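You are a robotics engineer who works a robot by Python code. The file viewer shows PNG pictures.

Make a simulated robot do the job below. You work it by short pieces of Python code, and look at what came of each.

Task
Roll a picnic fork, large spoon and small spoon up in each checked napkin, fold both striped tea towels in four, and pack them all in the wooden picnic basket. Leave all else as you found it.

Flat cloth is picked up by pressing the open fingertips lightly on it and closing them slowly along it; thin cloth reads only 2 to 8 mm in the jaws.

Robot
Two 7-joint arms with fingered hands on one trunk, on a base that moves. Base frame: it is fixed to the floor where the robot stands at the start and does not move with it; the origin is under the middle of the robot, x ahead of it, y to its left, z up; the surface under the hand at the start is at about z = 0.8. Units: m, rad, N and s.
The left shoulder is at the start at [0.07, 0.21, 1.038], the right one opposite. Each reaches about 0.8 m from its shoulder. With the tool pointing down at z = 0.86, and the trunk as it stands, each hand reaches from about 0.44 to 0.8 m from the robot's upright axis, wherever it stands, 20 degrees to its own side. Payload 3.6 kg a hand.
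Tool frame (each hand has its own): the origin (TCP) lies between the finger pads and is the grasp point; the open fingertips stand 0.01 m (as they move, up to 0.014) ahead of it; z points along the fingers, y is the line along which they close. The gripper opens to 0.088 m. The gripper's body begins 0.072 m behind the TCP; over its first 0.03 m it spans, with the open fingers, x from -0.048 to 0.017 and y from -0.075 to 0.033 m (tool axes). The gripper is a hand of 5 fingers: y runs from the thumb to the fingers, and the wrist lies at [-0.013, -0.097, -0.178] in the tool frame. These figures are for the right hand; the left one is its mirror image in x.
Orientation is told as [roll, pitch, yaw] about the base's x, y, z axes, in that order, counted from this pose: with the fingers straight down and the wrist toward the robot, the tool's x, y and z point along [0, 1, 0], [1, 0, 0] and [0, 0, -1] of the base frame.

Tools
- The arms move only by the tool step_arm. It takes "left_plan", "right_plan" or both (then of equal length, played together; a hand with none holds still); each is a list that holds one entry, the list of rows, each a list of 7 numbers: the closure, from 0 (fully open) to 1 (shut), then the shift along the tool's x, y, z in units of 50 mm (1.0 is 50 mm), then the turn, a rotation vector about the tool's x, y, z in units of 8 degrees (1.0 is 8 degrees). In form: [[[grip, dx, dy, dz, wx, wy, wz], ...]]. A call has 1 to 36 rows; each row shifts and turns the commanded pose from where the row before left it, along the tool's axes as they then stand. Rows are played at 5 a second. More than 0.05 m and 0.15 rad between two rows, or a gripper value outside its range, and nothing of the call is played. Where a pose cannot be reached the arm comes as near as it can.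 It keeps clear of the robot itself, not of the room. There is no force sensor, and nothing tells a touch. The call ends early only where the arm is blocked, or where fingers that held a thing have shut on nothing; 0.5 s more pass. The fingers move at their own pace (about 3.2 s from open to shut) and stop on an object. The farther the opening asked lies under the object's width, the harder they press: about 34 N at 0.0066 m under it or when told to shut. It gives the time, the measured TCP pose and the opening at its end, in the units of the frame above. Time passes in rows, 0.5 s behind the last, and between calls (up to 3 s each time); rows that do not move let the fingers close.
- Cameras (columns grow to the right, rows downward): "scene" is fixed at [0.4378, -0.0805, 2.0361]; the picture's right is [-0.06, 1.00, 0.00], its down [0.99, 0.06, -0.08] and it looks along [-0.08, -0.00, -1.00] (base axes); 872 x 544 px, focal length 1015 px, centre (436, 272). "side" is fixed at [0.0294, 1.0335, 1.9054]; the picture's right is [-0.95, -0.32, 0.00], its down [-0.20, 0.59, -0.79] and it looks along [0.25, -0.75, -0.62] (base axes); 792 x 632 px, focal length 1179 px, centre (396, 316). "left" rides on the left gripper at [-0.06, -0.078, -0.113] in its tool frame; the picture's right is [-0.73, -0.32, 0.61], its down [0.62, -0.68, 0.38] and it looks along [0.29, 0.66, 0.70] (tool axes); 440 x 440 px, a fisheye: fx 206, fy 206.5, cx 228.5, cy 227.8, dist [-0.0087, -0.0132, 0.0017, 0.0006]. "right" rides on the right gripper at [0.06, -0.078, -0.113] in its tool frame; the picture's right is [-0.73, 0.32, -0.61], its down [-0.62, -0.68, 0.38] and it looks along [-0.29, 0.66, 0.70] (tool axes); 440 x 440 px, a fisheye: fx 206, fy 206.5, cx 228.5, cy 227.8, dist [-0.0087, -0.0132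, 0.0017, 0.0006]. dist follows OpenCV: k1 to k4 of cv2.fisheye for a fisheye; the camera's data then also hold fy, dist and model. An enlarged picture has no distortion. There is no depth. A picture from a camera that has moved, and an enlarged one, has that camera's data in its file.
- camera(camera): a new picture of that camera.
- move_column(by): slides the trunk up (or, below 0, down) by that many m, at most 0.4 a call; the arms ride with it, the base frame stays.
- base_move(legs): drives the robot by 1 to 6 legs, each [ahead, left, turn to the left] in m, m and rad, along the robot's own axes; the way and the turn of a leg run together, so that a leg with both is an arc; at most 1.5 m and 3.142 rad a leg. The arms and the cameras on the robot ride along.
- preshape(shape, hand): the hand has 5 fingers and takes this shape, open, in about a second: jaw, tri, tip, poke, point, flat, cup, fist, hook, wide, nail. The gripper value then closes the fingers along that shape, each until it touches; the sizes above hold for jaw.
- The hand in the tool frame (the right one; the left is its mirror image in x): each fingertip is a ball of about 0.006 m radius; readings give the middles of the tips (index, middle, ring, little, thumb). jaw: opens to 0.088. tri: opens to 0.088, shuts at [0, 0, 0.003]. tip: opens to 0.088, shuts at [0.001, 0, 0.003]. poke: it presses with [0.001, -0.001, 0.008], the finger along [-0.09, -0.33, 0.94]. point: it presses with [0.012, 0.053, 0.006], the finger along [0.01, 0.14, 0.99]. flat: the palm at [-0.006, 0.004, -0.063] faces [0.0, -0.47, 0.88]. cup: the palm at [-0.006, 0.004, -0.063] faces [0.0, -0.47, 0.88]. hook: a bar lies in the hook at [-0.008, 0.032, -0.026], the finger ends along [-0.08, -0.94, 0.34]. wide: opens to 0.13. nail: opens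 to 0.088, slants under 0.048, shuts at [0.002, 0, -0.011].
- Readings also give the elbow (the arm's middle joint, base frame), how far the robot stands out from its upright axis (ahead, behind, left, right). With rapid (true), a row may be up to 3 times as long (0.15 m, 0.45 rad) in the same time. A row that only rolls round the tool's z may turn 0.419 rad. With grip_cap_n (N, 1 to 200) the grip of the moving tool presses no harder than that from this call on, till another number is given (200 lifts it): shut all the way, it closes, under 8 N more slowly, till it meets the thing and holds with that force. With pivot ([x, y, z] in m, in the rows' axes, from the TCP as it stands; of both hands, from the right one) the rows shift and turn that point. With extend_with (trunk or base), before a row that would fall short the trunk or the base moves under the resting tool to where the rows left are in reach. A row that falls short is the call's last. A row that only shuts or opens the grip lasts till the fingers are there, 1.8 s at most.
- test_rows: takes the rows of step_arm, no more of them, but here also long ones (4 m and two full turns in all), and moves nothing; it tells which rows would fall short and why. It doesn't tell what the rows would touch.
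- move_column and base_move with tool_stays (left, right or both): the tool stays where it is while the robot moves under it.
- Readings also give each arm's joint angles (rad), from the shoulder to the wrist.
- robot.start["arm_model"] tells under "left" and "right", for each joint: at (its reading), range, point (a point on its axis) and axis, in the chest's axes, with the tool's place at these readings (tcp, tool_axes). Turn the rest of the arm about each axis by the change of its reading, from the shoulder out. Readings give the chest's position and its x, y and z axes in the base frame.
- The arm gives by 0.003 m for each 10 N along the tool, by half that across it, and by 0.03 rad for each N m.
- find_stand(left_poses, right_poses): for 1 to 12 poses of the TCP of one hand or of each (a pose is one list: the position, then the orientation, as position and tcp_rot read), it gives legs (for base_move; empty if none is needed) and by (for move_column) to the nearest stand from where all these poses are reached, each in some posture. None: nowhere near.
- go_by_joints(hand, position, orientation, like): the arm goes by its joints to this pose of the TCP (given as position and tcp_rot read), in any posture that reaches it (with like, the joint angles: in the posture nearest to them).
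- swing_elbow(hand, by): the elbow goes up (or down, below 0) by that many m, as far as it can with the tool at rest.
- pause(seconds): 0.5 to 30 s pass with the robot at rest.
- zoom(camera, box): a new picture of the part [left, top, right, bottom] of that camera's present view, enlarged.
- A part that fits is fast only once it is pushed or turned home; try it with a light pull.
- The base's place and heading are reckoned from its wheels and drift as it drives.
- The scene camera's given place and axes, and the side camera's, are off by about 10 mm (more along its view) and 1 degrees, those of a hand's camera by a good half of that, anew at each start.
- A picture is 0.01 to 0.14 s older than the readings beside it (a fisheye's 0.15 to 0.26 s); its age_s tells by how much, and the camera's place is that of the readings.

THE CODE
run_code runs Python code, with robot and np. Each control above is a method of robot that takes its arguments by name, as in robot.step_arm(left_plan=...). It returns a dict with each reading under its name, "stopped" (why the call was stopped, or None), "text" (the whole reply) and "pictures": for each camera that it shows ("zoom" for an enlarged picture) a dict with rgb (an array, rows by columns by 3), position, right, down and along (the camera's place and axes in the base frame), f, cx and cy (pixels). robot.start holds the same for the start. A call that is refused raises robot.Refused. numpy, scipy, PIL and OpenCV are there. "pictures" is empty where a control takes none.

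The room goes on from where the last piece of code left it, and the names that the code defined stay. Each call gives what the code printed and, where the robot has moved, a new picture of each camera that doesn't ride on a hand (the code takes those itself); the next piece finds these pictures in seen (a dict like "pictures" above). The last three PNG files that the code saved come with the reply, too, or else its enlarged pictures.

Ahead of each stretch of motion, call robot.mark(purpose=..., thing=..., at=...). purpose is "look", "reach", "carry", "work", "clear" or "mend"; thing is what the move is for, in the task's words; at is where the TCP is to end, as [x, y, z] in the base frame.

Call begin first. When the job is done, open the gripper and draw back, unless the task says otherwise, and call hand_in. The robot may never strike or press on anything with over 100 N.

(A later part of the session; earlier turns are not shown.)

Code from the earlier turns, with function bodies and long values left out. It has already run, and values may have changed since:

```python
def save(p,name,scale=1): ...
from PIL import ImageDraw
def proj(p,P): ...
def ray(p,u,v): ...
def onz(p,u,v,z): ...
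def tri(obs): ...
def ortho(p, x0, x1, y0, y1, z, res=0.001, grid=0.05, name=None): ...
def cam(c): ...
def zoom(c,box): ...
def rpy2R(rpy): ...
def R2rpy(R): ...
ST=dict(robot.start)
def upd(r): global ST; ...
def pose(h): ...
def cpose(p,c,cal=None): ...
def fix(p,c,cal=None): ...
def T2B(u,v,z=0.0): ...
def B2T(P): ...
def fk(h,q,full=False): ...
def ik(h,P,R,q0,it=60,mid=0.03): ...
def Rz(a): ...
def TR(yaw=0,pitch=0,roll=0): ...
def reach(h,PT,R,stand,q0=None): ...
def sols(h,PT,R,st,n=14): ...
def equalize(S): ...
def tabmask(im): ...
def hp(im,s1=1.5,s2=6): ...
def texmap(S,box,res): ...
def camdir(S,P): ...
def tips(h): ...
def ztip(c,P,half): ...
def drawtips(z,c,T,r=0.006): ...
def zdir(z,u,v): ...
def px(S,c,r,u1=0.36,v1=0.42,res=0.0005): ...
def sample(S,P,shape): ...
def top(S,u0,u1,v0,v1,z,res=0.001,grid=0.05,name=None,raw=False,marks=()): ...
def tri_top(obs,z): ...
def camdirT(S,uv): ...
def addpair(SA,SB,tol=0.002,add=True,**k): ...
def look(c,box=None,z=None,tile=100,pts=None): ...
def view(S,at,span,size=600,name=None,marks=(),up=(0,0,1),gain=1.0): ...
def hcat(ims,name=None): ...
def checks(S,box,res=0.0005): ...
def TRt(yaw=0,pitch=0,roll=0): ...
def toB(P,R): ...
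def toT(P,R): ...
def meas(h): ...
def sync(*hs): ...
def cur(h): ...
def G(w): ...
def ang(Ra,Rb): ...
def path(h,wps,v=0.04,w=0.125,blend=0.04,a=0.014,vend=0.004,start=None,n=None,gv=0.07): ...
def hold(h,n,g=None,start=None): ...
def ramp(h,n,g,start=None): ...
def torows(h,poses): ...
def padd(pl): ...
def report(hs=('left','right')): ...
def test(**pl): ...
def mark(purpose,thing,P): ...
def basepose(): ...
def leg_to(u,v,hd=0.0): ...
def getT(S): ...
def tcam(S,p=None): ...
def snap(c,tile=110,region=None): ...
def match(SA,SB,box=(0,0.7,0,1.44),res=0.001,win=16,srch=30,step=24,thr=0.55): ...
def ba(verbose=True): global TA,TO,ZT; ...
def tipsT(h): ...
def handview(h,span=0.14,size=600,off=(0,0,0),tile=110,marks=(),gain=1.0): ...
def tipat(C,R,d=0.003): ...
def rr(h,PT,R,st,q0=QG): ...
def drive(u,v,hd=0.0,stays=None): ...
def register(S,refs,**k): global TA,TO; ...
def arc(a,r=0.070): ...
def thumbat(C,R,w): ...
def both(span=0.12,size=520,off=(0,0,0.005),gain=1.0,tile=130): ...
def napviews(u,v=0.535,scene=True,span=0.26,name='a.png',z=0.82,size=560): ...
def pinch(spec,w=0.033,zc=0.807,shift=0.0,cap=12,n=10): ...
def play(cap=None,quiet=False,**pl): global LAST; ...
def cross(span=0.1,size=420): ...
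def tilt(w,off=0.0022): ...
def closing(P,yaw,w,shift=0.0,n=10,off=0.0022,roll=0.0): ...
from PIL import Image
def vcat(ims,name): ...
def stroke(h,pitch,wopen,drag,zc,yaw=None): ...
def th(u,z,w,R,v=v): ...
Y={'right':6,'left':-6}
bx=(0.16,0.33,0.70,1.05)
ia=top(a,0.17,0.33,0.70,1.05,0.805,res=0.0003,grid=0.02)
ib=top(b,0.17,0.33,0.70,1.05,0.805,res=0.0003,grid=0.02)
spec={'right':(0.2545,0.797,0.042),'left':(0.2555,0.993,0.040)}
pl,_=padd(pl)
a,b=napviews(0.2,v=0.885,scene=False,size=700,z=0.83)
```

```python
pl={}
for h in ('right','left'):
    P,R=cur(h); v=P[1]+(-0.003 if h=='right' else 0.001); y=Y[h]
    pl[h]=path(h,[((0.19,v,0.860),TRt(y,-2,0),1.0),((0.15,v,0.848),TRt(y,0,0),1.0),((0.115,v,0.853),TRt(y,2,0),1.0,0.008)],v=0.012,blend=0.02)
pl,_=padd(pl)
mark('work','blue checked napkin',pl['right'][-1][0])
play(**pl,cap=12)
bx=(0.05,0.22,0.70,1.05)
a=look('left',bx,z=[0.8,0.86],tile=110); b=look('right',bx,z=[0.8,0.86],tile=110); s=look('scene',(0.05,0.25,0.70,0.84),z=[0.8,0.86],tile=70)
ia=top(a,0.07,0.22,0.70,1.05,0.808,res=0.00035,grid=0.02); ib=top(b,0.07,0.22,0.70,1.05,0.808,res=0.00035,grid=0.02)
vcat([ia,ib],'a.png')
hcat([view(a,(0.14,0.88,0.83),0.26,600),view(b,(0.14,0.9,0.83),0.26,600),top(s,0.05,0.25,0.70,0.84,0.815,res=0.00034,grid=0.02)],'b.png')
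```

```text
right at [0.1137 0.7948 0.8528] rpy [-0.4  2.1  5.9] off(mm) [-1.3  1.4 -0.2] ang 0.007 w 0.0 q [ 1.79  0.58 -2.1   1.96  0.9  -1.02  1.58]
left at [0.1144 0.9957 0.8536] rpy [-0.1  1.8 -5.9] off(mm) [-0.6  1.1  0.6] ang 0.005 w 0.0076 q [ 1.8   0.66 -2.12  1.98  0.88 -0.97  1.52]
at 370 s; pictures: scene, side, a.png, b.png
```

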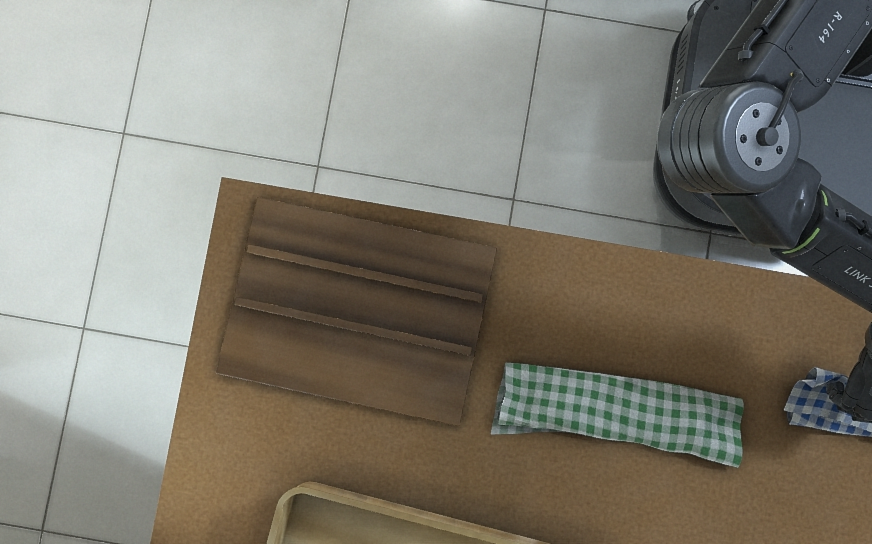

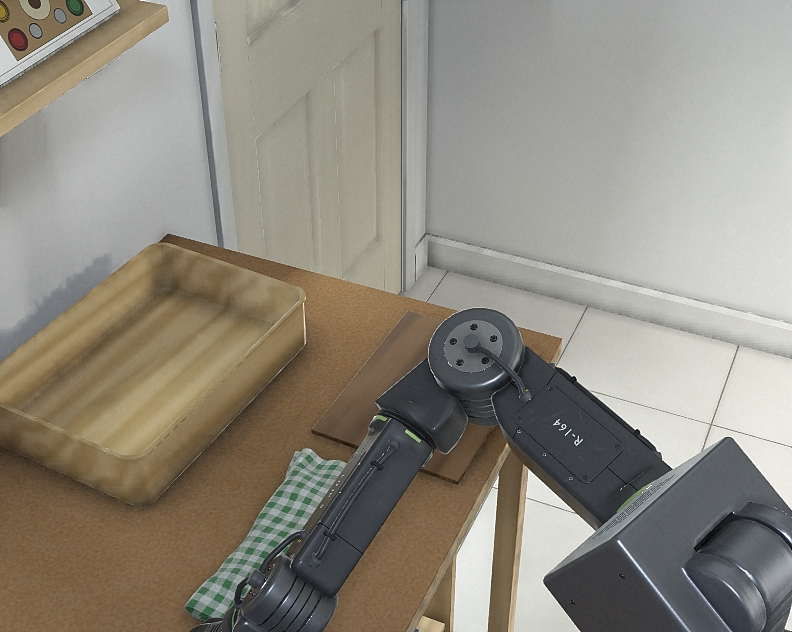

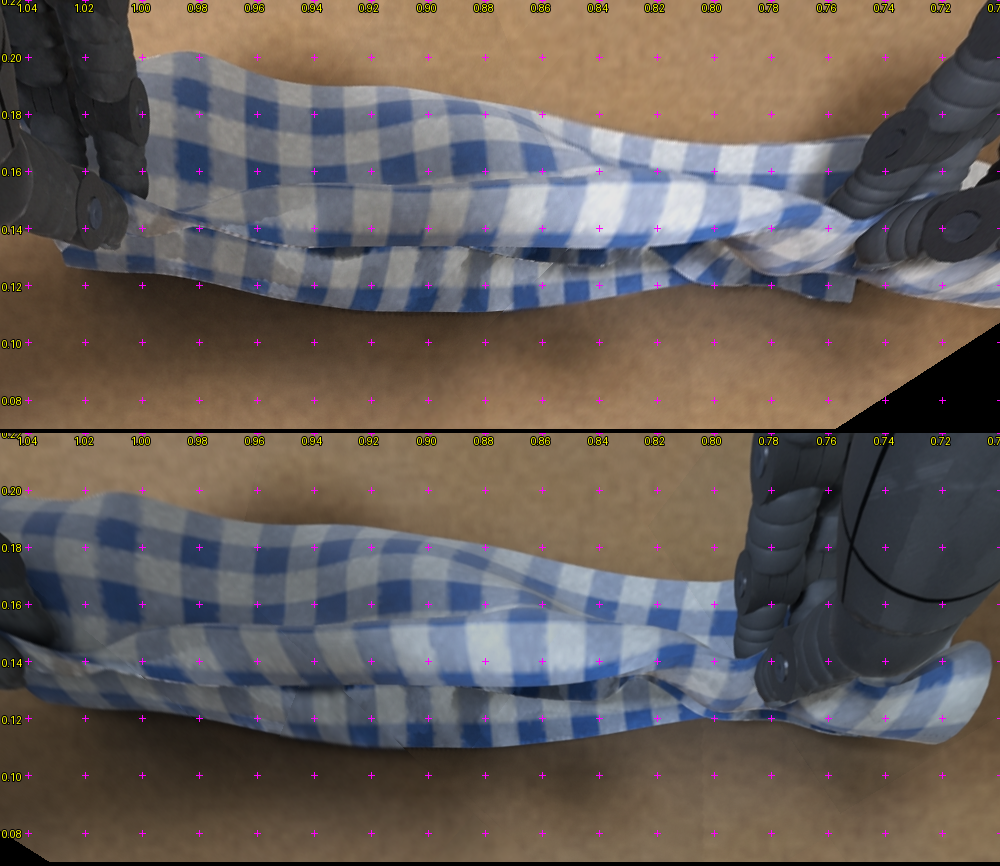

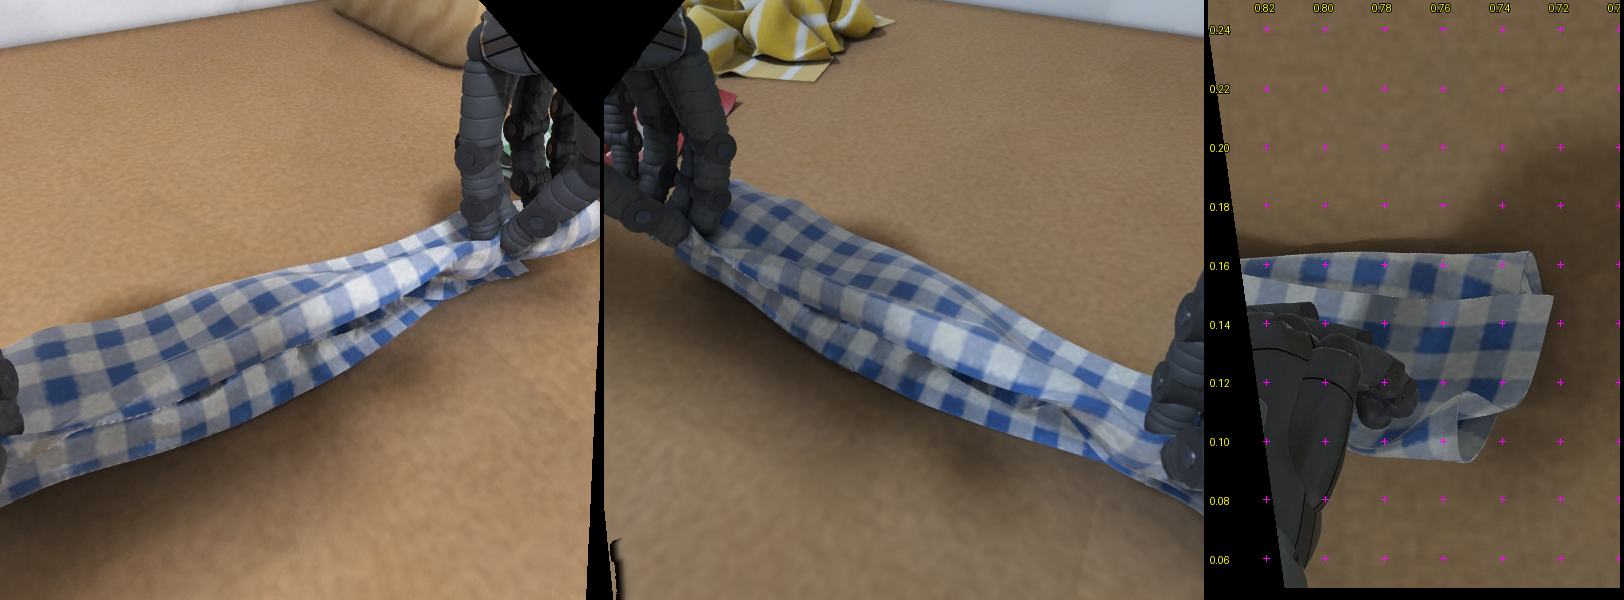

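```python
pl={}
for h in ('right','left'):
    P,R=cur(h); v=P[1]; y=Y[h]; du=0.0 if h=='right' else 0.004
    pl[h]=path(h,[((0.088+du,v,0.845),TRt(y,3,0),1.0),((0.082+du,v,0.817),TRt(y,3,0),1.0),((0.052+du,v,0.816),TRt(y,5,0),1.0)],v=0.008,blend=0.012)
pl,_=padd(pl); r=test(**pl)
mark('work','blue checked napkin',pl['right'][-1][0])
play(**pl,cap=12)
bx=(0.02,0.2,0.70,1.05)
a=look('left',bx,z=[0.8,0.86],tile=110); b=look('right',bx,z=[0.8,0.86],tile=110); s=look('scene',(0.0,0.2,0.70,0.84),z=[0.8,0.86],tile=70)
hcat([view(a,(0.1,0.88,0.82),0.26,600),view(b,(0.1,0.9,0.82),0.26,600),top(s,0.0,0.2,0.70,0.84,0.815,res=0.00034,grid=0.02)],'b.png')
```

```text
test n=11: every row is in reach
left fingertips at the last pose, as now bent (base frame): [[0.402, 0.619, 0.812], [0.403, 0.634, 0.814], [0.402, 0.648, 0.816], [0.409, 0.66, 0.826], [0.392, 0.625, 0.816]]
right fingertips at the last pose, as now bent (base frame): [[0.372, 0.433, 0.811], [0.37, 0.419, 0.812], [0.365, 0.404, 0.816], [0.368, 0.392, 0.825], [0.362, 0.428, 0.815]]
right at [0.0507 0.7945 0.8158] rpy [-0.3  4.9  5.9] off(mm) [-1.3  1.1 -0.2] ang 0.006 w 0.0 q [ 1.7   0.6  -2.13  2.13  0.77 -1.11  1.73]
left at [0.0555 0.9955 0.8158] rpy [ 0.   4.8 -5.9] off(mm) [-0.5  0.9 -0.2] ang 0.003 w 0.0076 q [ 1.72  0.69 -2.15  2.13  0.76 -1.05  1.65]
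at 373 s; pictures: scene, side, b.png
```

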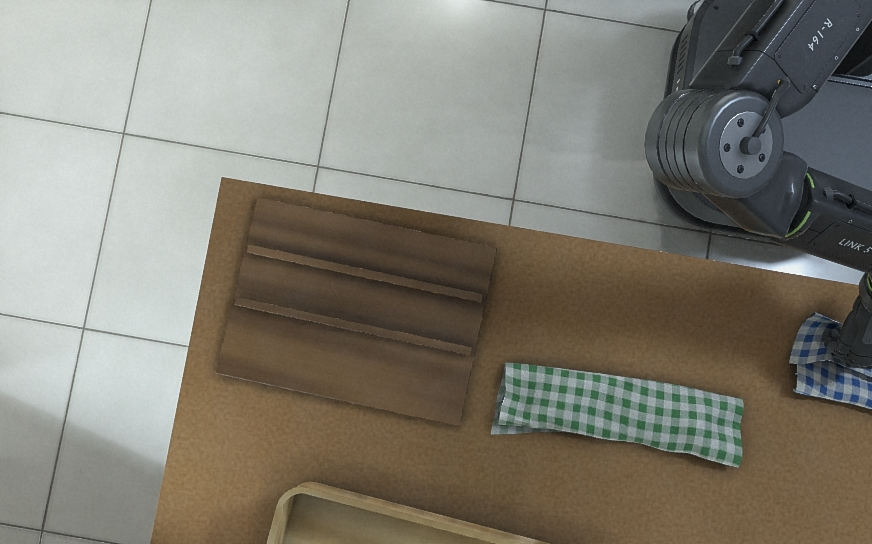

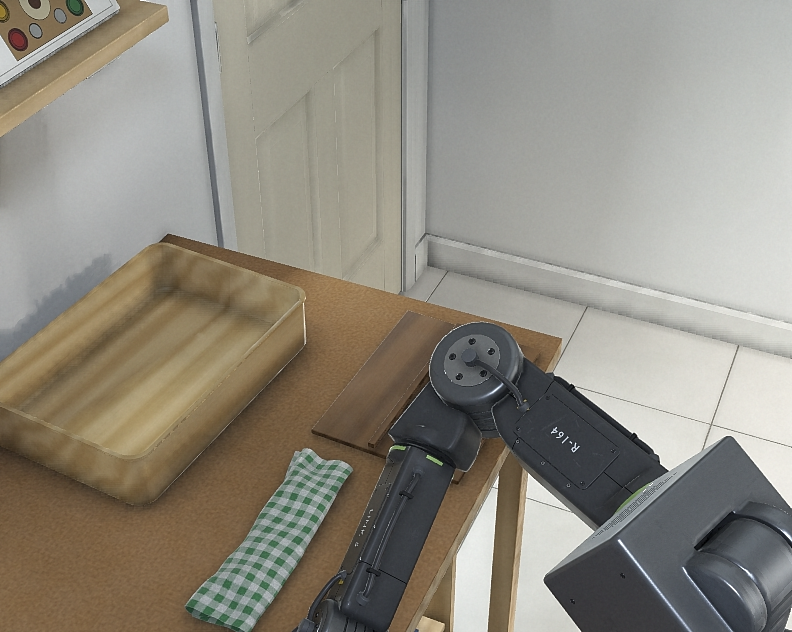

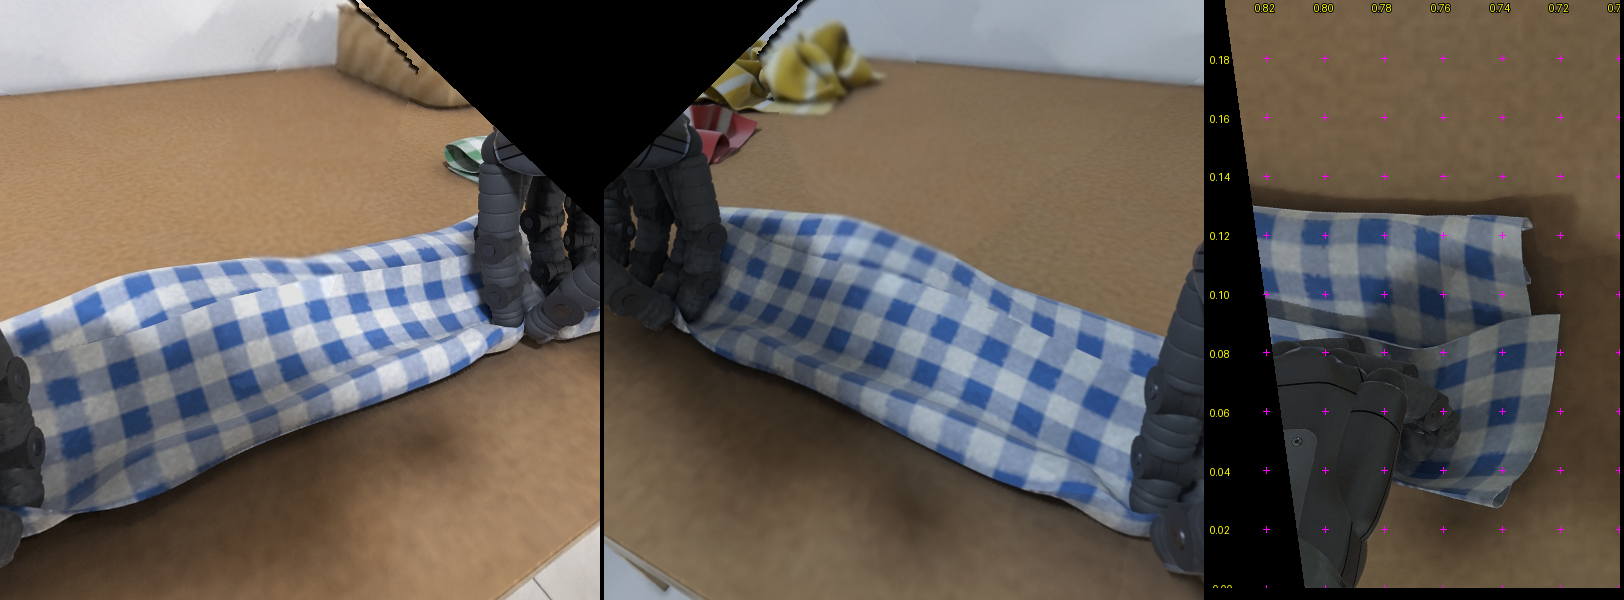

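```python
pl={}
for h,v2 in (('right',0.772),('left',1.0)):
    P,R=cur(h); v=P[1]; y=Y[h]
    p=[(P,R,G(0.006))]
    p+=path(h,[(P+[-0.008,0,0.002],R,G(0.022),0.004),(P+[-0.010,0,0.045],TRt(y,4,0),G(0.03),0.012),((0.10,v2,0.875),TRt(y,2,0),G(0.05),0.02)],start=p[0],blend=0.012,v=0.02)
    pl[h]=p
pl,_=padd(pl); r=test(**pl)
mark('clear','blue checked napkin',pl['right'][-1][0])
play(**pl,cap=12)
bx=(0.0,0.2,0.70,1.05)
a=look('left',bx,z=[0.8,0.84],tile=110); b=look('right',bx,z=[0.8,0.84],tile=110)
ia=top(a,0.01,0.19,0.70,1.05,0.812,res=0.00033,grid=0.02); ib=top(b,0.01,0.19,0.70,1.05,0.812,res=0.00033,grid=0.02)
vcat([ia,ib],'a.png'); print(tcam(a)['position'],tcam(b)['position'])
```

```text
test n=12: every row is in reach
left fingertips at the last pose, as now bent (base frame): [[0.446, 0.619, 0.872], [0.447, 0.634, 0.873], [0.447, 0.649, 0.875], [0.453, 0.661, 0.885], [0.436, 0.625, 0.875]]
right fingertips at the last pose, as now bent (base frame): [[0.418, 0.406, 0.87], [0.416, 0.392, 0.872], [0.411, 0.377, 0.875], [0.413, 0.365, 0.885], [0.408, 0.401, 0.874]]
right at [0.0984 0.7733 0.8746] rpy [-0.   2.1  6.2] off(mm) [-1.6  1.3 -0.4] ang 0.003 w 0.0482 q [ 1.86  0.67 -2.11  2.06  0.92 -1.03  1.55]
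left at [0.0985 1.0011 0.8755] rpy [-0.2  2.2 -5.9] off(mm) [-1.5  1.1  0.5] ang 0.005 w 0.0493 q [ 1.86  0.7  -2.12  2.06  0.93 -1.    1.5 ]
[0.0159 0.9488 0.9883] [0.0173 0.8206 0.991 ]
at 377 s; pictures: scene, side, a.png
```

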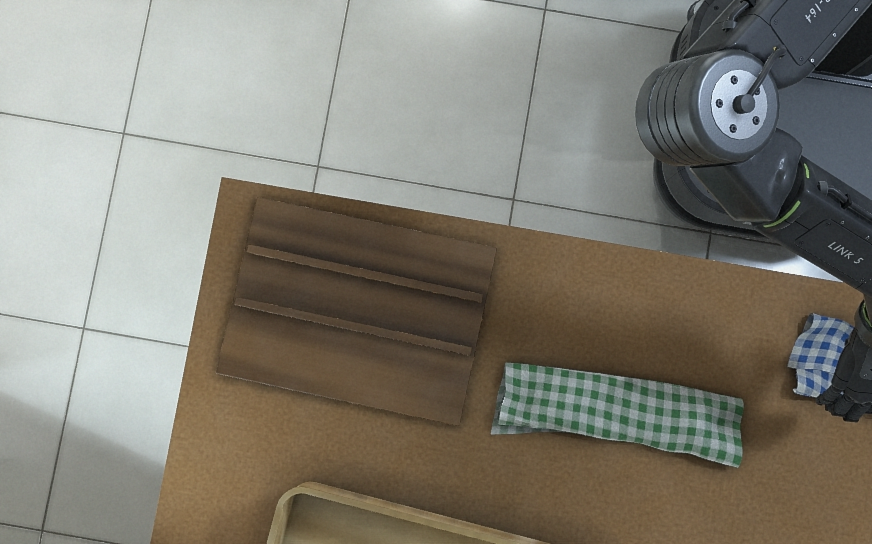

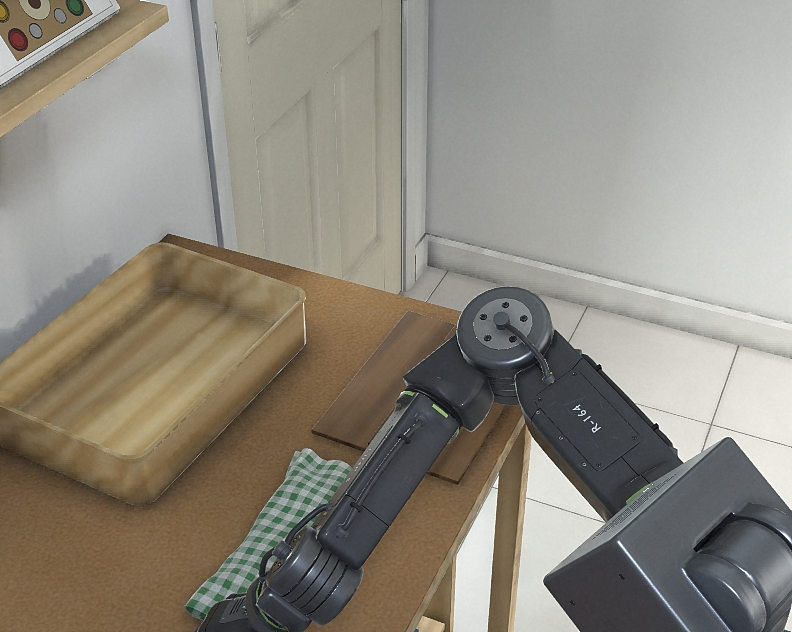

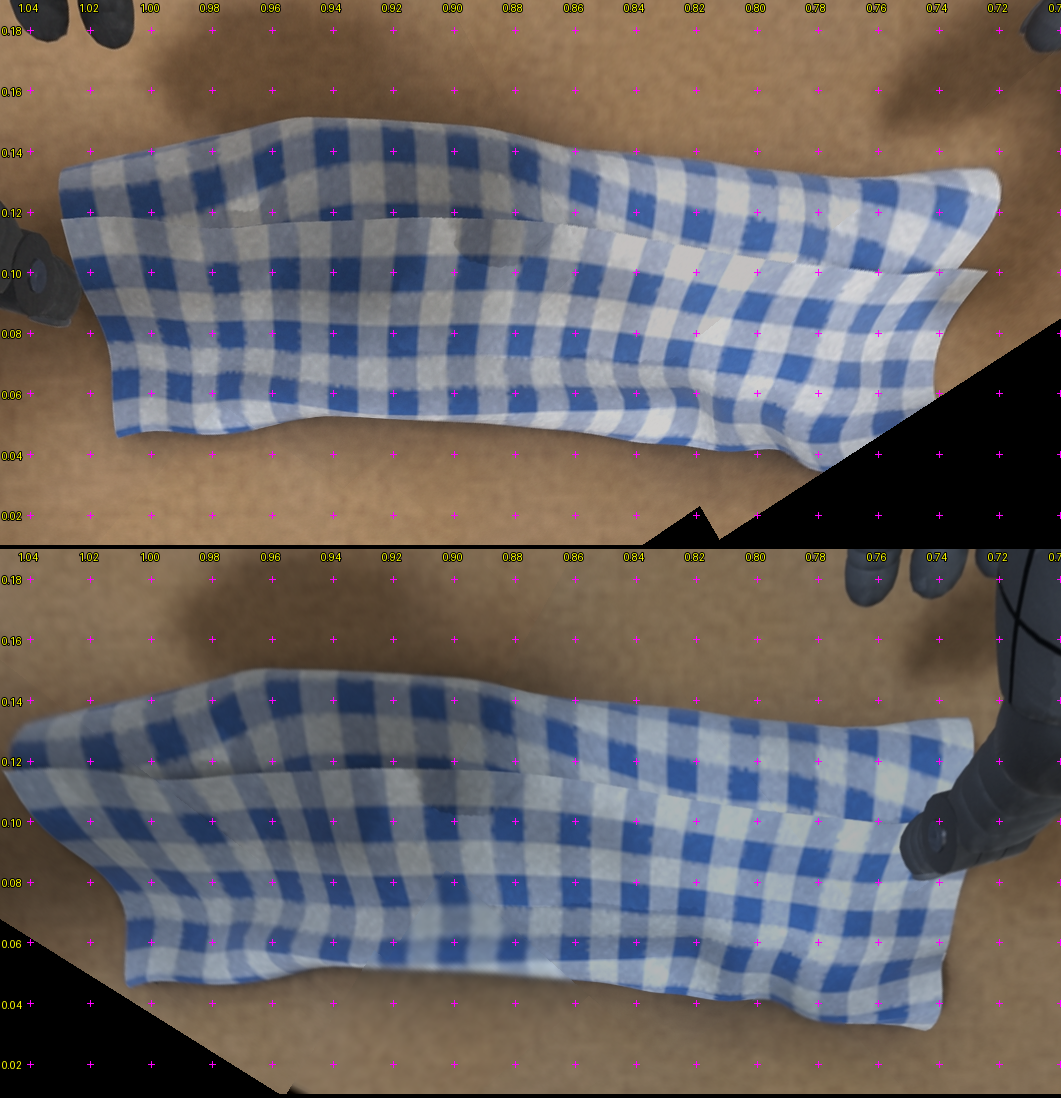

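```python
import cv2
from scipy import ndimage as ndi
def sweep(Ss,u0,u1,v0,v1,zs,res=0.001,win=9):
    cost=[];ims=[]
    for z in zs:
        A=[np.asarray(top(S,u0,u1,v0,v1,z,res=res,raw=True)) if not isinstance(top(S,u0,u0+0.01,v0,v0+0.01,z,res=res,raw=True),tuple) else np.asarray(top(S,u0,u1,v0,v1,z,res=res,raw=True)[0]) for S in Ss]
        g=[cv2.GaussianBlur(np.log(x.astype(np.float32).mean(2)+12),(0,0),0.7) for x in A]
        ok=np.all([x.sum(2)>0 for x in A],0)
        f=lambda x: cv2.GaussianBlur(x,(0,0),win/2.5)
        m=[f(x) for x in g]; sd=[np.sqrt(np.maximum(f(x*x)-mm*mm,1e-5)) for x,mm in zip(g,m)]
        c=(f(g[0]*g[1])-m[0]*m[1])/(sd[0]*sd[1]); c[~ok]=-1
        cost.append(c); ims.append(A[0])
    C=np.array(cost); k=C.argmax(0); Z=np.array(zs)[k]; Q=C.max(0)
    I=np.take_along_axis(np.array(ims),k[None,:,:,None],0)[0]
    return Z,Q,I
Z,Q,I=sweep([a,b],0.02,0.17,0.72,1.04,np.arange(0.803,0.843,0.001),res=0.001,win=8)
print(Z.shape)
us=np.arange(0.045,0.15,0.01)
print('v    ',np.round(us,3))
for v in (1.01,1.0,0.98,0.96,0.93,0.9,0.87,0.84,0.81,0.79,0.77,0.76):
    print('%.2f'%v,[('%.3f'%Z[int((0.17-u)/0.001),int((1.04-v)/0.001)] if Q[int((0.17-u)/0.001),int((1.04-v)/0.001)]>0.85 else '  -  ') for u in us])
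zz=cv2.applyColorMap(np.clip((Z-0.803)/0.04*255,0,255).astype(np.uint8),cv2.COLORMAP_JET)[:,:,::-1].copy(); zz[Q<0.8]=0
vcat([cv2.resize(zz,None,fx=3,fy=3,interpolation=cv2.INTER_NEAREST),cv2.resize(I,None,fx=3,fy=3)],'a.png')
```

```text
(150, 320)
v     [0.045 0.055 0.065 0.075 0.085 0.095 0.105 0.115 0.125 0.135 0.145]
1.01 ['  -  ', '0.807', '0.805', '0.806', '0.815', '0.828', '0.832', '0.831', '0.842', '0.836', '0.815']
1.00 ['0.803', '0.807', '0.805', '0.807', '  -  ', '0.826', '0.831', '0.831', '0.829', '0.827', '  -  ']
0.98 ['0.807', '0.808', '0.806', '0.808', '0.811', '0.823', '0.828', '0.829', '0.830', '  -  ', '  -  ']
0.96 ['0.803', '0.814', '0.812', '0.809', '0.811', '0.819', '  -  ', '0.826', '0.830', '0.830', '0.824']
0.93 ['0.815', '0.816', '0.814', '0.815', '0.822', '0.826', '0.830', '0.830', '0.831', '0.832', '0.824']
0.90 ['0.817', '0.817', '0.815', '0.816', '0.823', '0.826', '0.828', '0.825', '0.826', '0.826', '0.827']
0.87 ['0.815', '0.816', '0.835', '0.813', '0.816', '0.821', '0.823', '0.822', '0.822', '0.822', '0.818']
0.84 ['0.808', '0.814', '0.810', '0.808', '0.813', '0.816', '0.819', '0.820', '0.821', '0.819', '  -  ']
0.81 ['0.812', '0.808', '0.805', '0.805', '0.810', '0.812', '0.817', '0.819', '0.820', '0.818', '  -  ']
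0.79 ['  -  ', '0.806', '0.806', '0.809', '0.811', '0.813', '0.817', '0.819', '0.818', '  -  ', '  -  ']
0.77 ['  -  ', '0.807', '0.808', '0.809', '0.811', '0.815', '0.816', '0.818', '0.818', '  -  ', '  -  ']
0.76 ['  -  ', '0.807', '0.807', '0.806', '0.808', '  -  ', '0.816', '0.821', '0.821', '  -  ', '  -  ']
at 377 s; pictures: a.png
```

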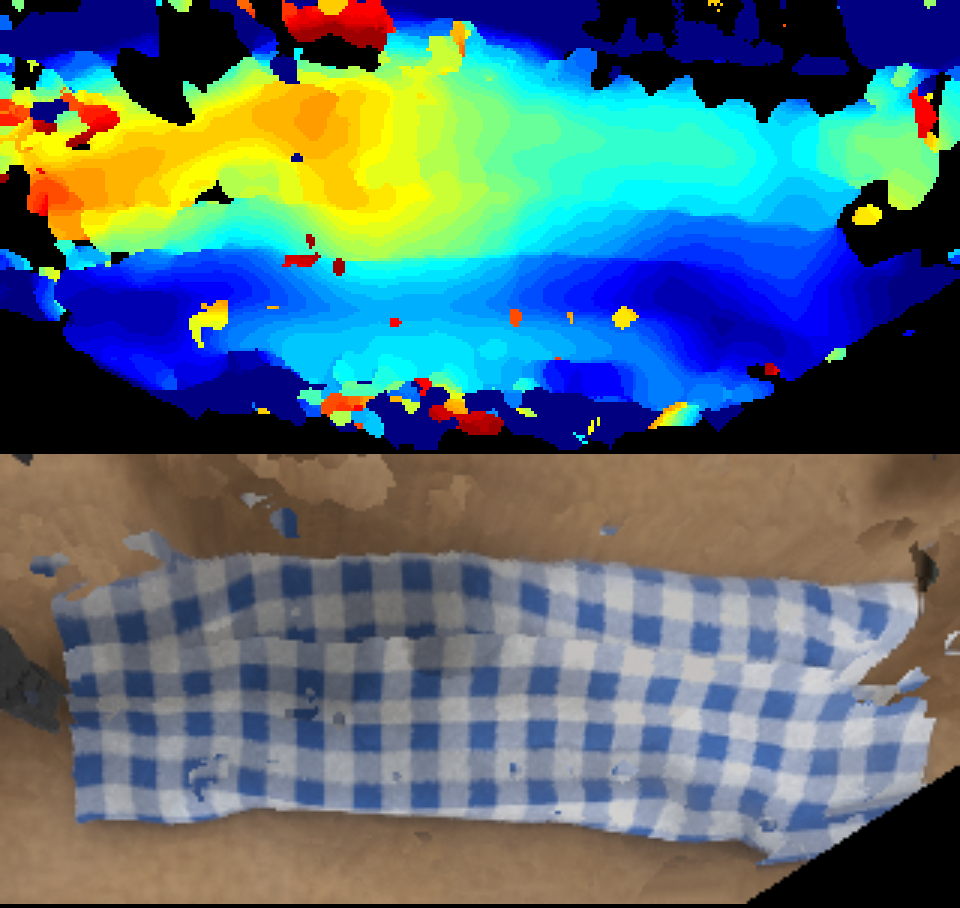

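```python
def fingat(C,R,w): return np.array(C,float)-R@np.array([0,(w/2+0.006),0.003])
w=0.05
W={'left':(0.995,[(0.128,0.848),(0.115,0.8345),(0.095,0.833),(0.075,0.827),(0.052,0.820)]),
   'right':(0.785,[(0.126,0.836),(0.111,0.8225),(0.095,0.8185),(0.075,0.817),(0.050,0.817)])}
pl={}
for h,(v,pts) in W.items():
    R=TRt(Y[h]*0.5,10,0)
    pl[h]=path(h,[(fingat((pts[0][0],v,pts[0][1]),R,w),R,G(w)),(fingat((pts[1][0],v,pts[1][1]),R,w),R,G(w),0.006)],v=0.015,blend=0.005,vend=0.005)
pl,_=padd(pl)
for h,(v,pts) in W.items():
    R=TRt(Y[h]*0.5,10,0)
    pl[h]+=path(h,[(fingat((u,v,z),R,w),R,G(w),0.007) for u,z in pts[2:]],start=pl[h][-1],blend=0.006)
pl,_=padd(pl); r=test(**pl)
if 'every row' in r['text']:
    mark('mend','blue checked napkin',pl['right'][-1][0])
    play(**pl,cap=12)
    a,b=napviews(0.07,v=0.885,scene=False,size=700,z=0.82)
```

```text
test n=16: every row is in reach
left fingertips at the last pose, as now bent (base frame): [[0.39, 0.623, 0.819], [0.392, 0.636, 0.82], [0.396, 0.651, 0.823], [0.401, 0.662, 0.833], [0.33, 0.638, 0.831]]
right fingertips at the last pose, as now bent (base frame): [[0.365, 0.425, 0.816], [0.364, 0.41, 0.816], [0.364, 0.397, 0.819], [0.367, 0.383, 0.829], [0.304, 0.422, 0.828]]
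left at [0.0212 0.9979 0.8285] rpy [-0.1  9.7 -3.2] off(mm) [-0.8  1.3  0.2] ang 0.007 w 0.0493 q [ 1.77  0.7  -2.16  2.22  0.88 -1.11  1.69]
right at [0.0187 0.7847 0.825 ] rpy [-0.4  9.9  2.8] off(mm) [-1.3  1.2 -0.3] ang 0.007 w 0.0484 q [ 1.75  0.63 -2.14  2.21  0.88 -1.16  1.76]
at 380 s; pictures: scene, side, a.png
```

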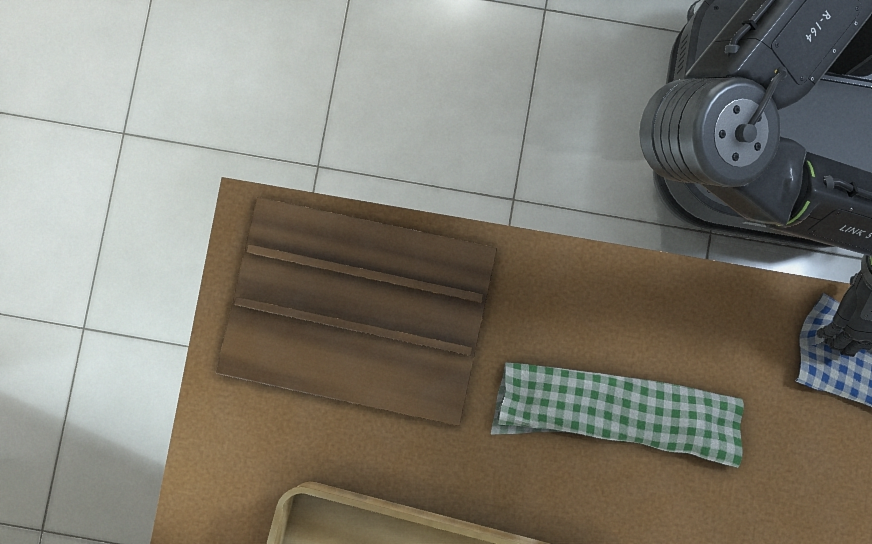

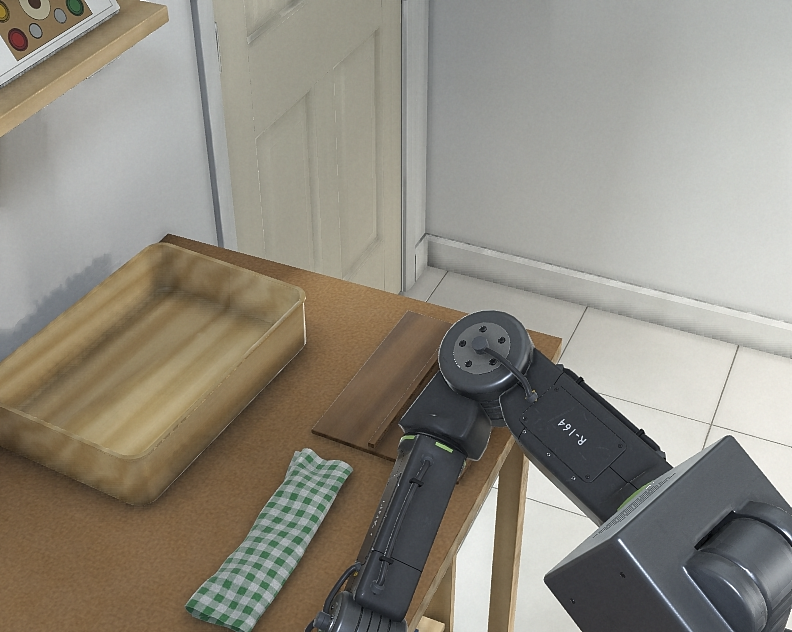

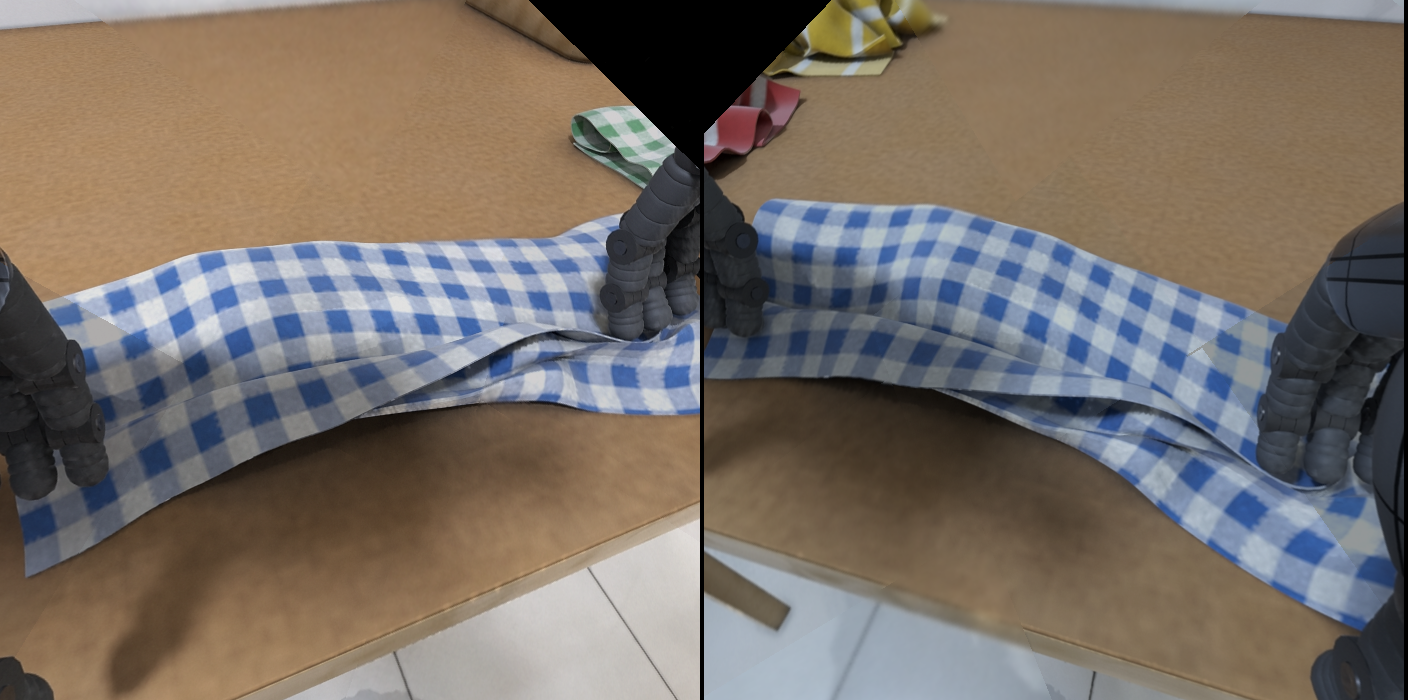

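```python
pl={}
for h,v2 in (('right',0.765),('left',1.003)):
    P,R=cur(h); y=Y[h]
    pl[h]=path(h,[(P+[-0.018,0,0.001],R,G(w),0.007),(P+[-0.016,0,0.04],R,G(w),0.012),((0.10,v2,0.872),TRt(y,2,0),G(0.05),0.02)],blend=0.012,v=0.02)
pl,_=padd(pl); r=test(**pl)
if 'every row' in r['text']:
    mark('reach','blue checked napkin',pl['right'][-1][0])
    play(**pl,cap=12)
bx=(-0.02,0.2,0.70,1.05)
a=look('left',bx,z=[0.8,0.84],tile=110); b=look('right',bx,z=[0.8,0.84],tile=110)
def hmap(Ss,u0,u1,v0,v1,zs,res=0.001,win=8,k=3,name='a.png',grid=0.02,qmin=0.8):
    Z,Q,I=sweep(Ss,u0,u1,v0,v1,zs,res=res,win=win)
    zz=cv2.applyColorMap(np.clip((Z-zs[0])/(zs[-1]-zs[0])*255,0,255).astype(np.uint8),cv2.COLORMAP_JET)[:,:,::-1].copy(); zz[Q<qmin]=0
    out=[]
    for x,ip in ((zz,cv2.INTER_NEAREST),(I,cv2.INTER_CUBIC)):
        im=Image.fromarray(cv2.resize(x,None,fx=k,fy=k,interpolation=ip)); d=ImageDraw.Draw(im)
        for uu in np.arange(np.ceil(u0/grid-1e-6)*grid,u1,grid):
            r=(u1-uu)/res*k; d.text((2,r-5),'%.2f'%uu,fill=(255,255,0),stroke_width=1,stroke_fill=(0,0,0))
            for vv in np.arange(np.ceil(v0/grid-1e-6)*grid,v1,grid):
                c=(v1-vv)/res*k; d.line([c-3,r,c+3,r],fill=(255,0,255)); d.line([c,r-3,c,r+3],fill=(255,0,255))
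        for vv in np.arange(np.ceil(v0/grid-1e-6)*grid,v1,grid): d.text(((v1-vv)/res*k-12,2),'%.2f'%vv,fill=(255,255,0),stroke_width=1,stroke_fill=(0,0,0))
        out.append(np.array(im))
    (vcat if (v1-v0)>1.3*(u1-u0) else hcat)(out,name)
    def H(u,v):
        i,j=int((u1-u)/res),int((v1-v)/res); return round(float(Z[i,j]),4),round(float(Q[i,j]),2)
    return H
H=hmap([a,b],-0.01,0.17,0.71,1.04,np.arange(0.802,0.843,0.001))
```

```text
test n=12: every row is in reach
left fingertips at the last pose, as now bent (base frame): [[0.468, 0.619, 0.867], [0.471, 0.632, 0.868], [0.476, 0.647, 0.871], [0.479, 0.658, 0.881], [0.408, 0.637, 0.87]]
right fingertips at the last pose, as now bent (base frame): [[0.443, 0.399, 0.867], [0.443, 0.384, 0.868], [0.443, 0.371, 0.871], [0.445, 0.358, 0.88], [0.381, 0.393, 0.871]]
right at [0.0986 0.7665 0.8719] rpy [-0.1  2.2  6. ] off(mm) [-1.4  1.5 -0.1] ang 0.004 w 0.0484 q [ 1.86  0.69 -2.12  2.06  0.92 -1.03  1.54]
left at [0.0991 1.0043 0.8721] rpy [-0.2  2.  -5.9] off(mm) [-0.9  1.3  0.1] ang 0.003 w 0.0493 q [ 1.86  0.71 -2.13  2.06  0.92 -1.    1.51]
at 383 s; pictures: scene, side, a.png
```

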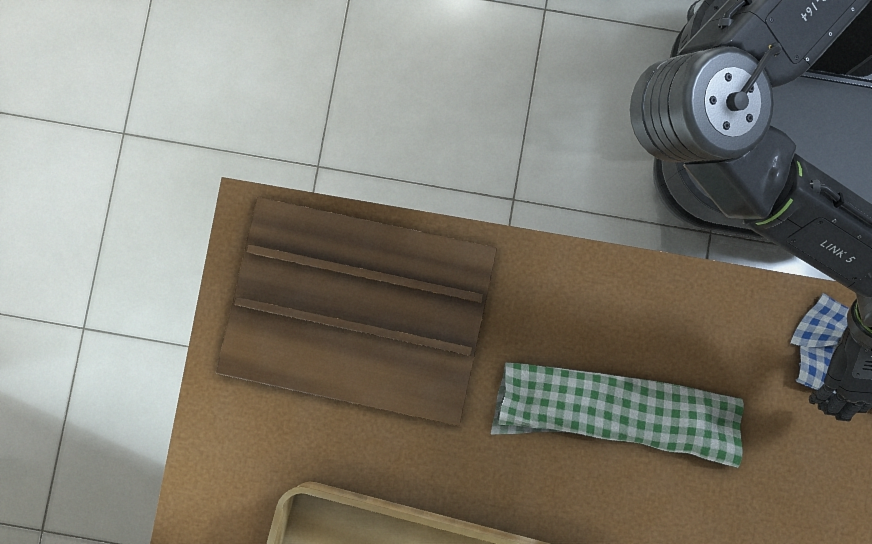

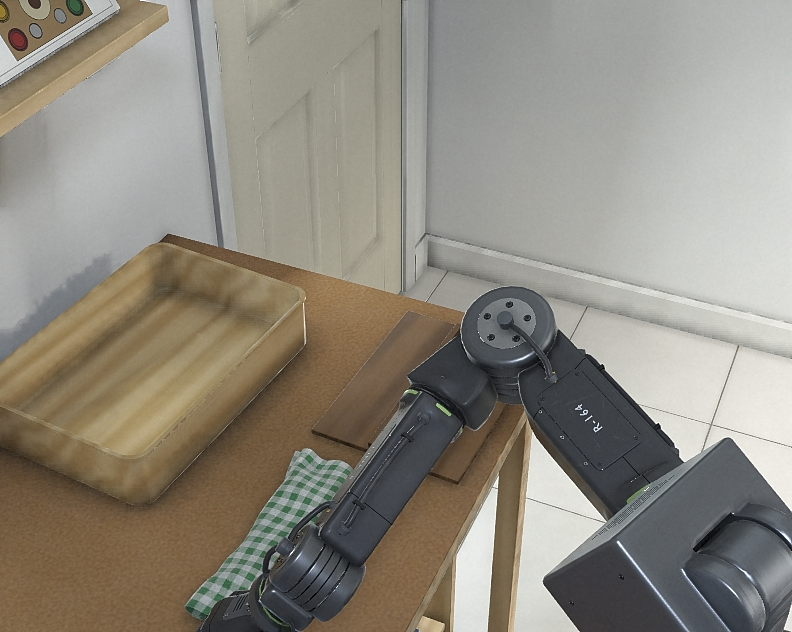

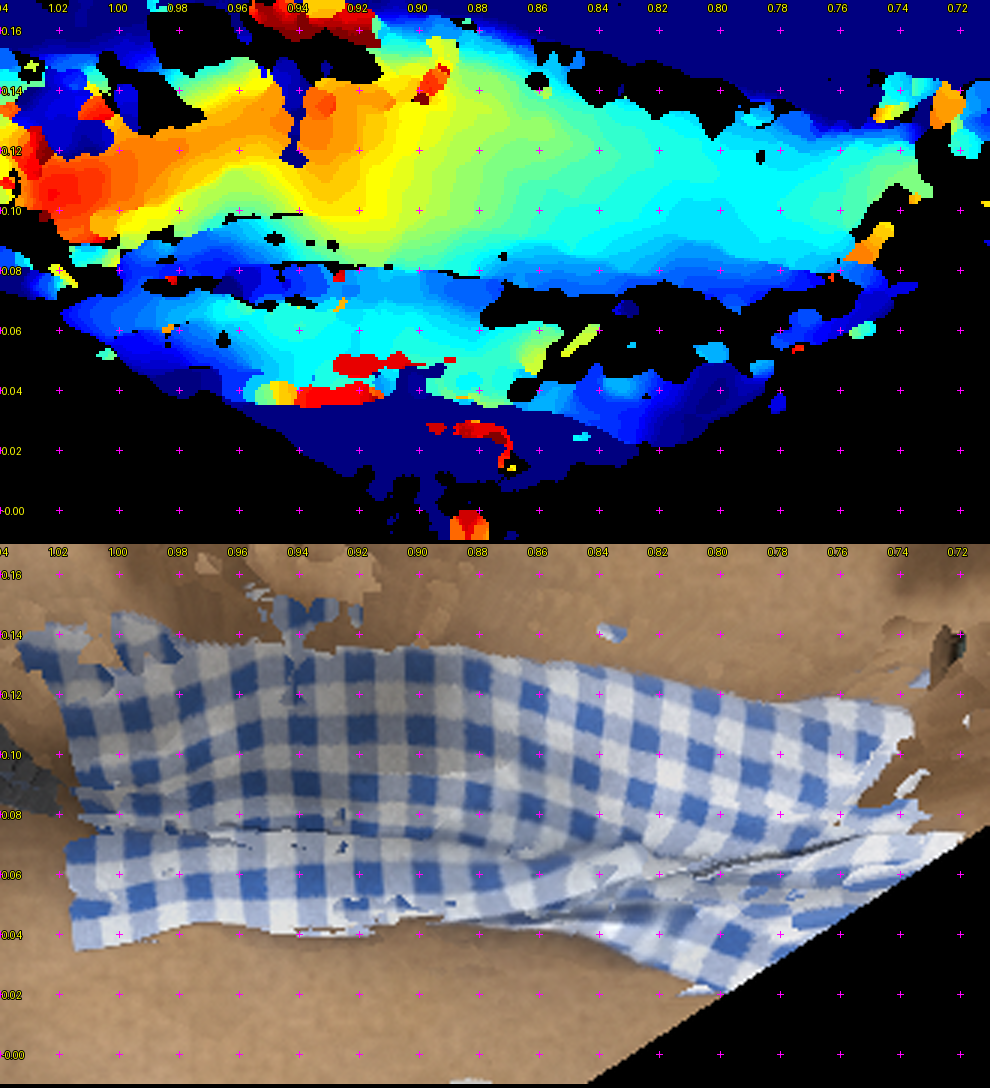

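```python
spec={'right':(0.107,0.764,0.041),'left':(0.111,1.001,0.046)}
pl={}
for h,(u,v,w) in spec.items():
    P=np.array([u,v,0.811]); R=TRt(Y[h],0,0)
    pl[h]=path(h,[(P+[0.002,0,0.04],R,G(w)),(P+[0.002,0,0.015],R,G(w),0.01),(P,R,G(w),0.007)],v=0.015,blend=0.008)
pl,_=padd(pl); r=test(**pl)
mark('reach','blue checked napkin',pl['right'][-1][0])
play(**pl,cap=12)
hcat([handview('left',span=0.16,size=560)[0],handview('right',span=0.16,size=560)[0]],'a.png')
```

```text
test n=7: every row is in reach
left fingertips at the last pose, as now bent (base frame): [[0.479, 0.615, 0.807], [0.482, 0.629, 0.808], [0.486, 0.643, 0.811], [0.49, 0.655, 0.821], [0.419, 0.634, 0.808]]
right fingertips at the last pose, as now bent (base frame): [[0.45, 0.397, 0.807], [0.45, 0.382, 0.807], [0.45, 0.369, 0.81], [0.452, 0.356, 0.821], [0.388, 0.392, 0.808]]
right at [0.1055 0.7656 0.8103] rpy [ 0.  -0.1  5.9] off(mm) [-1.5  1.6 -0.7] ang 0.002 w 0.0406 q [ 1.7   0.66 -2.16  2.    0.68 -0.98  1.66]
left at [0.1101 1.0022 0.8113] rpy [-0.2  0.1 -5.9] off(mm) [-0.9  1.2  0.3] ang 0.005 w 0.0456 q [ 1.69  0.67 -2.14  1.97  0.7  -0.95  1.6 ]
at 385 s; pictures: scene, side, a.png
```

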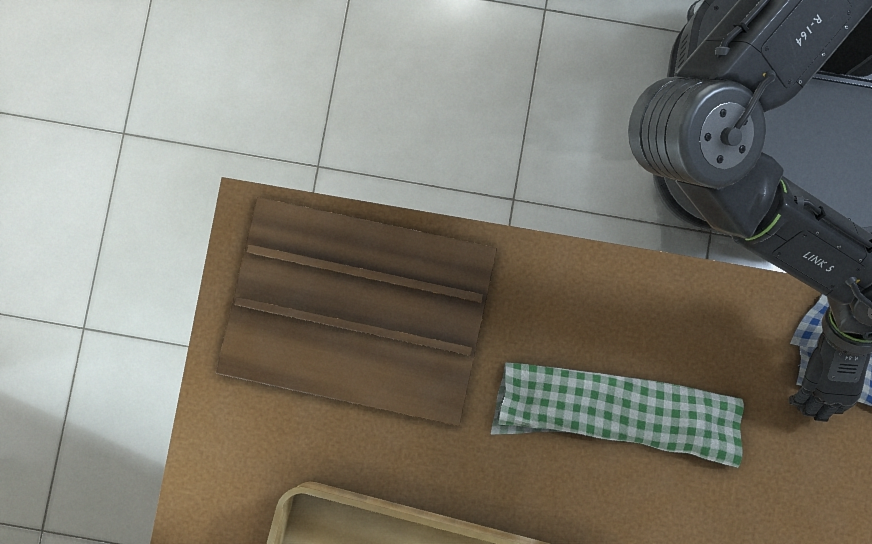

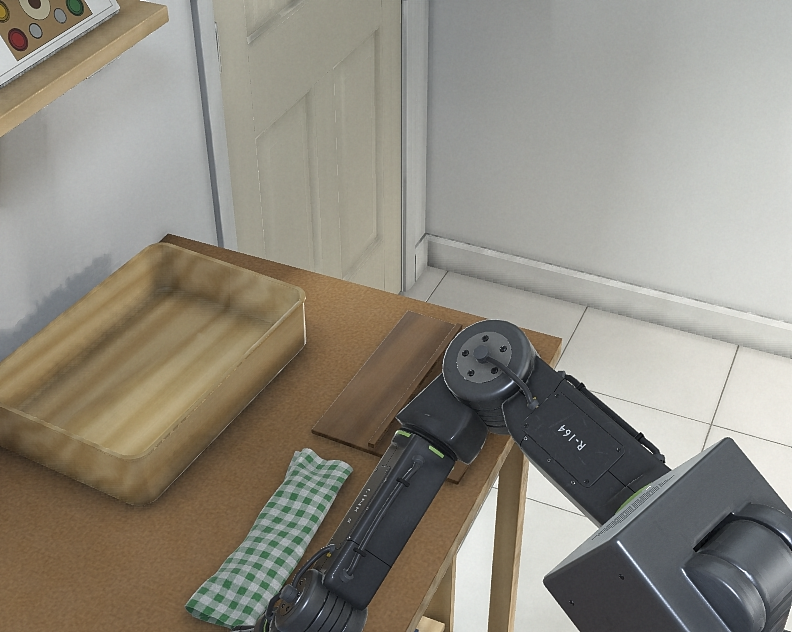

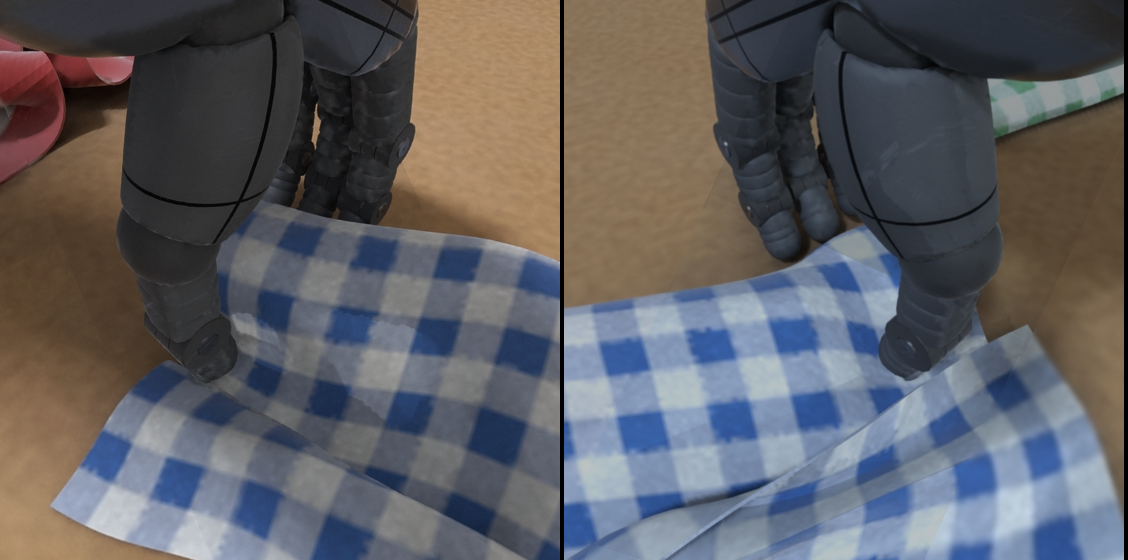

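```python
pl={}
for h,(u,v,w) in spec.items():
    P=np.array([u,v,0.8108]); R=TRt(Y[h],-1,0); du=-0.004
    pl[h]=[(P+[du*k/8,0,0],R,G(w+(0.006-w)*k/8)) for k in range(1,9)]+[(P+[du,0,0],R,1.0)]*2
mark('work','blue checked napkin',(0.103,0.764,0.8108))
try:
    play(**pl,cap=12)
except RuntimeError as e: print('stop')
if min(ST['left_width'],ST['right_width'])>0.004:
    pl={}
    for h,(u,v,w) in spec.items():
        R=TRt(Y[h],0,0)
        pl[h]=path(h,[((u-0.002,v,0.835),R,1.0,0.008),((0.135,v,0.875),R,1.0,0.012)],v=0.012,blend=0.02)
    pl,_=padd(pl)
    mark('work','blue checked napkin',(0.135,0.764,0.875))
    play(**pl,cap=12)
a,b=napviews(0.11,v=0.885,scene=False,size=700,z=0.84)
```

```text
right at [0.1015 0.7657 0.811 ] rpy [ 0.1 -1.1  6. ] off(mm) [-1.5  1.7  0.2] ang 0.003 w 0.0098 q [ 1.68  0.67 -2.15  2.02  0.64 -1.    1.68]
left at [0.1063 1.0018 0.8114] rpy [ 0.1 -0.8 -5.9] off(mm) [-0.7  0.8  0.6] ang 0.004 w 0.0076 q [ 1.69  0.66 -2.15  1.99  0.66 -0.96  1.64]
right at [0.134  0.7658 0.8748] rpy [ 0.1 -0.2  6. ] off(mm) [-1.   1.8 -0.2] ang 0.004 w 0.0067 q [ 1.84  0.66 -2.12  1.95  0.91 -0.97  1.49]
left at [0.1342 1.0017 0.8749] rpy [-0.1 -0.1 -5.9] off(mm) [-0.8  0.7 -0.1] ang 0.003 w 0.0067 q [ 1.84  0.66 -2.12  1.94  0.92 -0.95  1.46]
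at 392 s; pictures: scene, side, a.png
```

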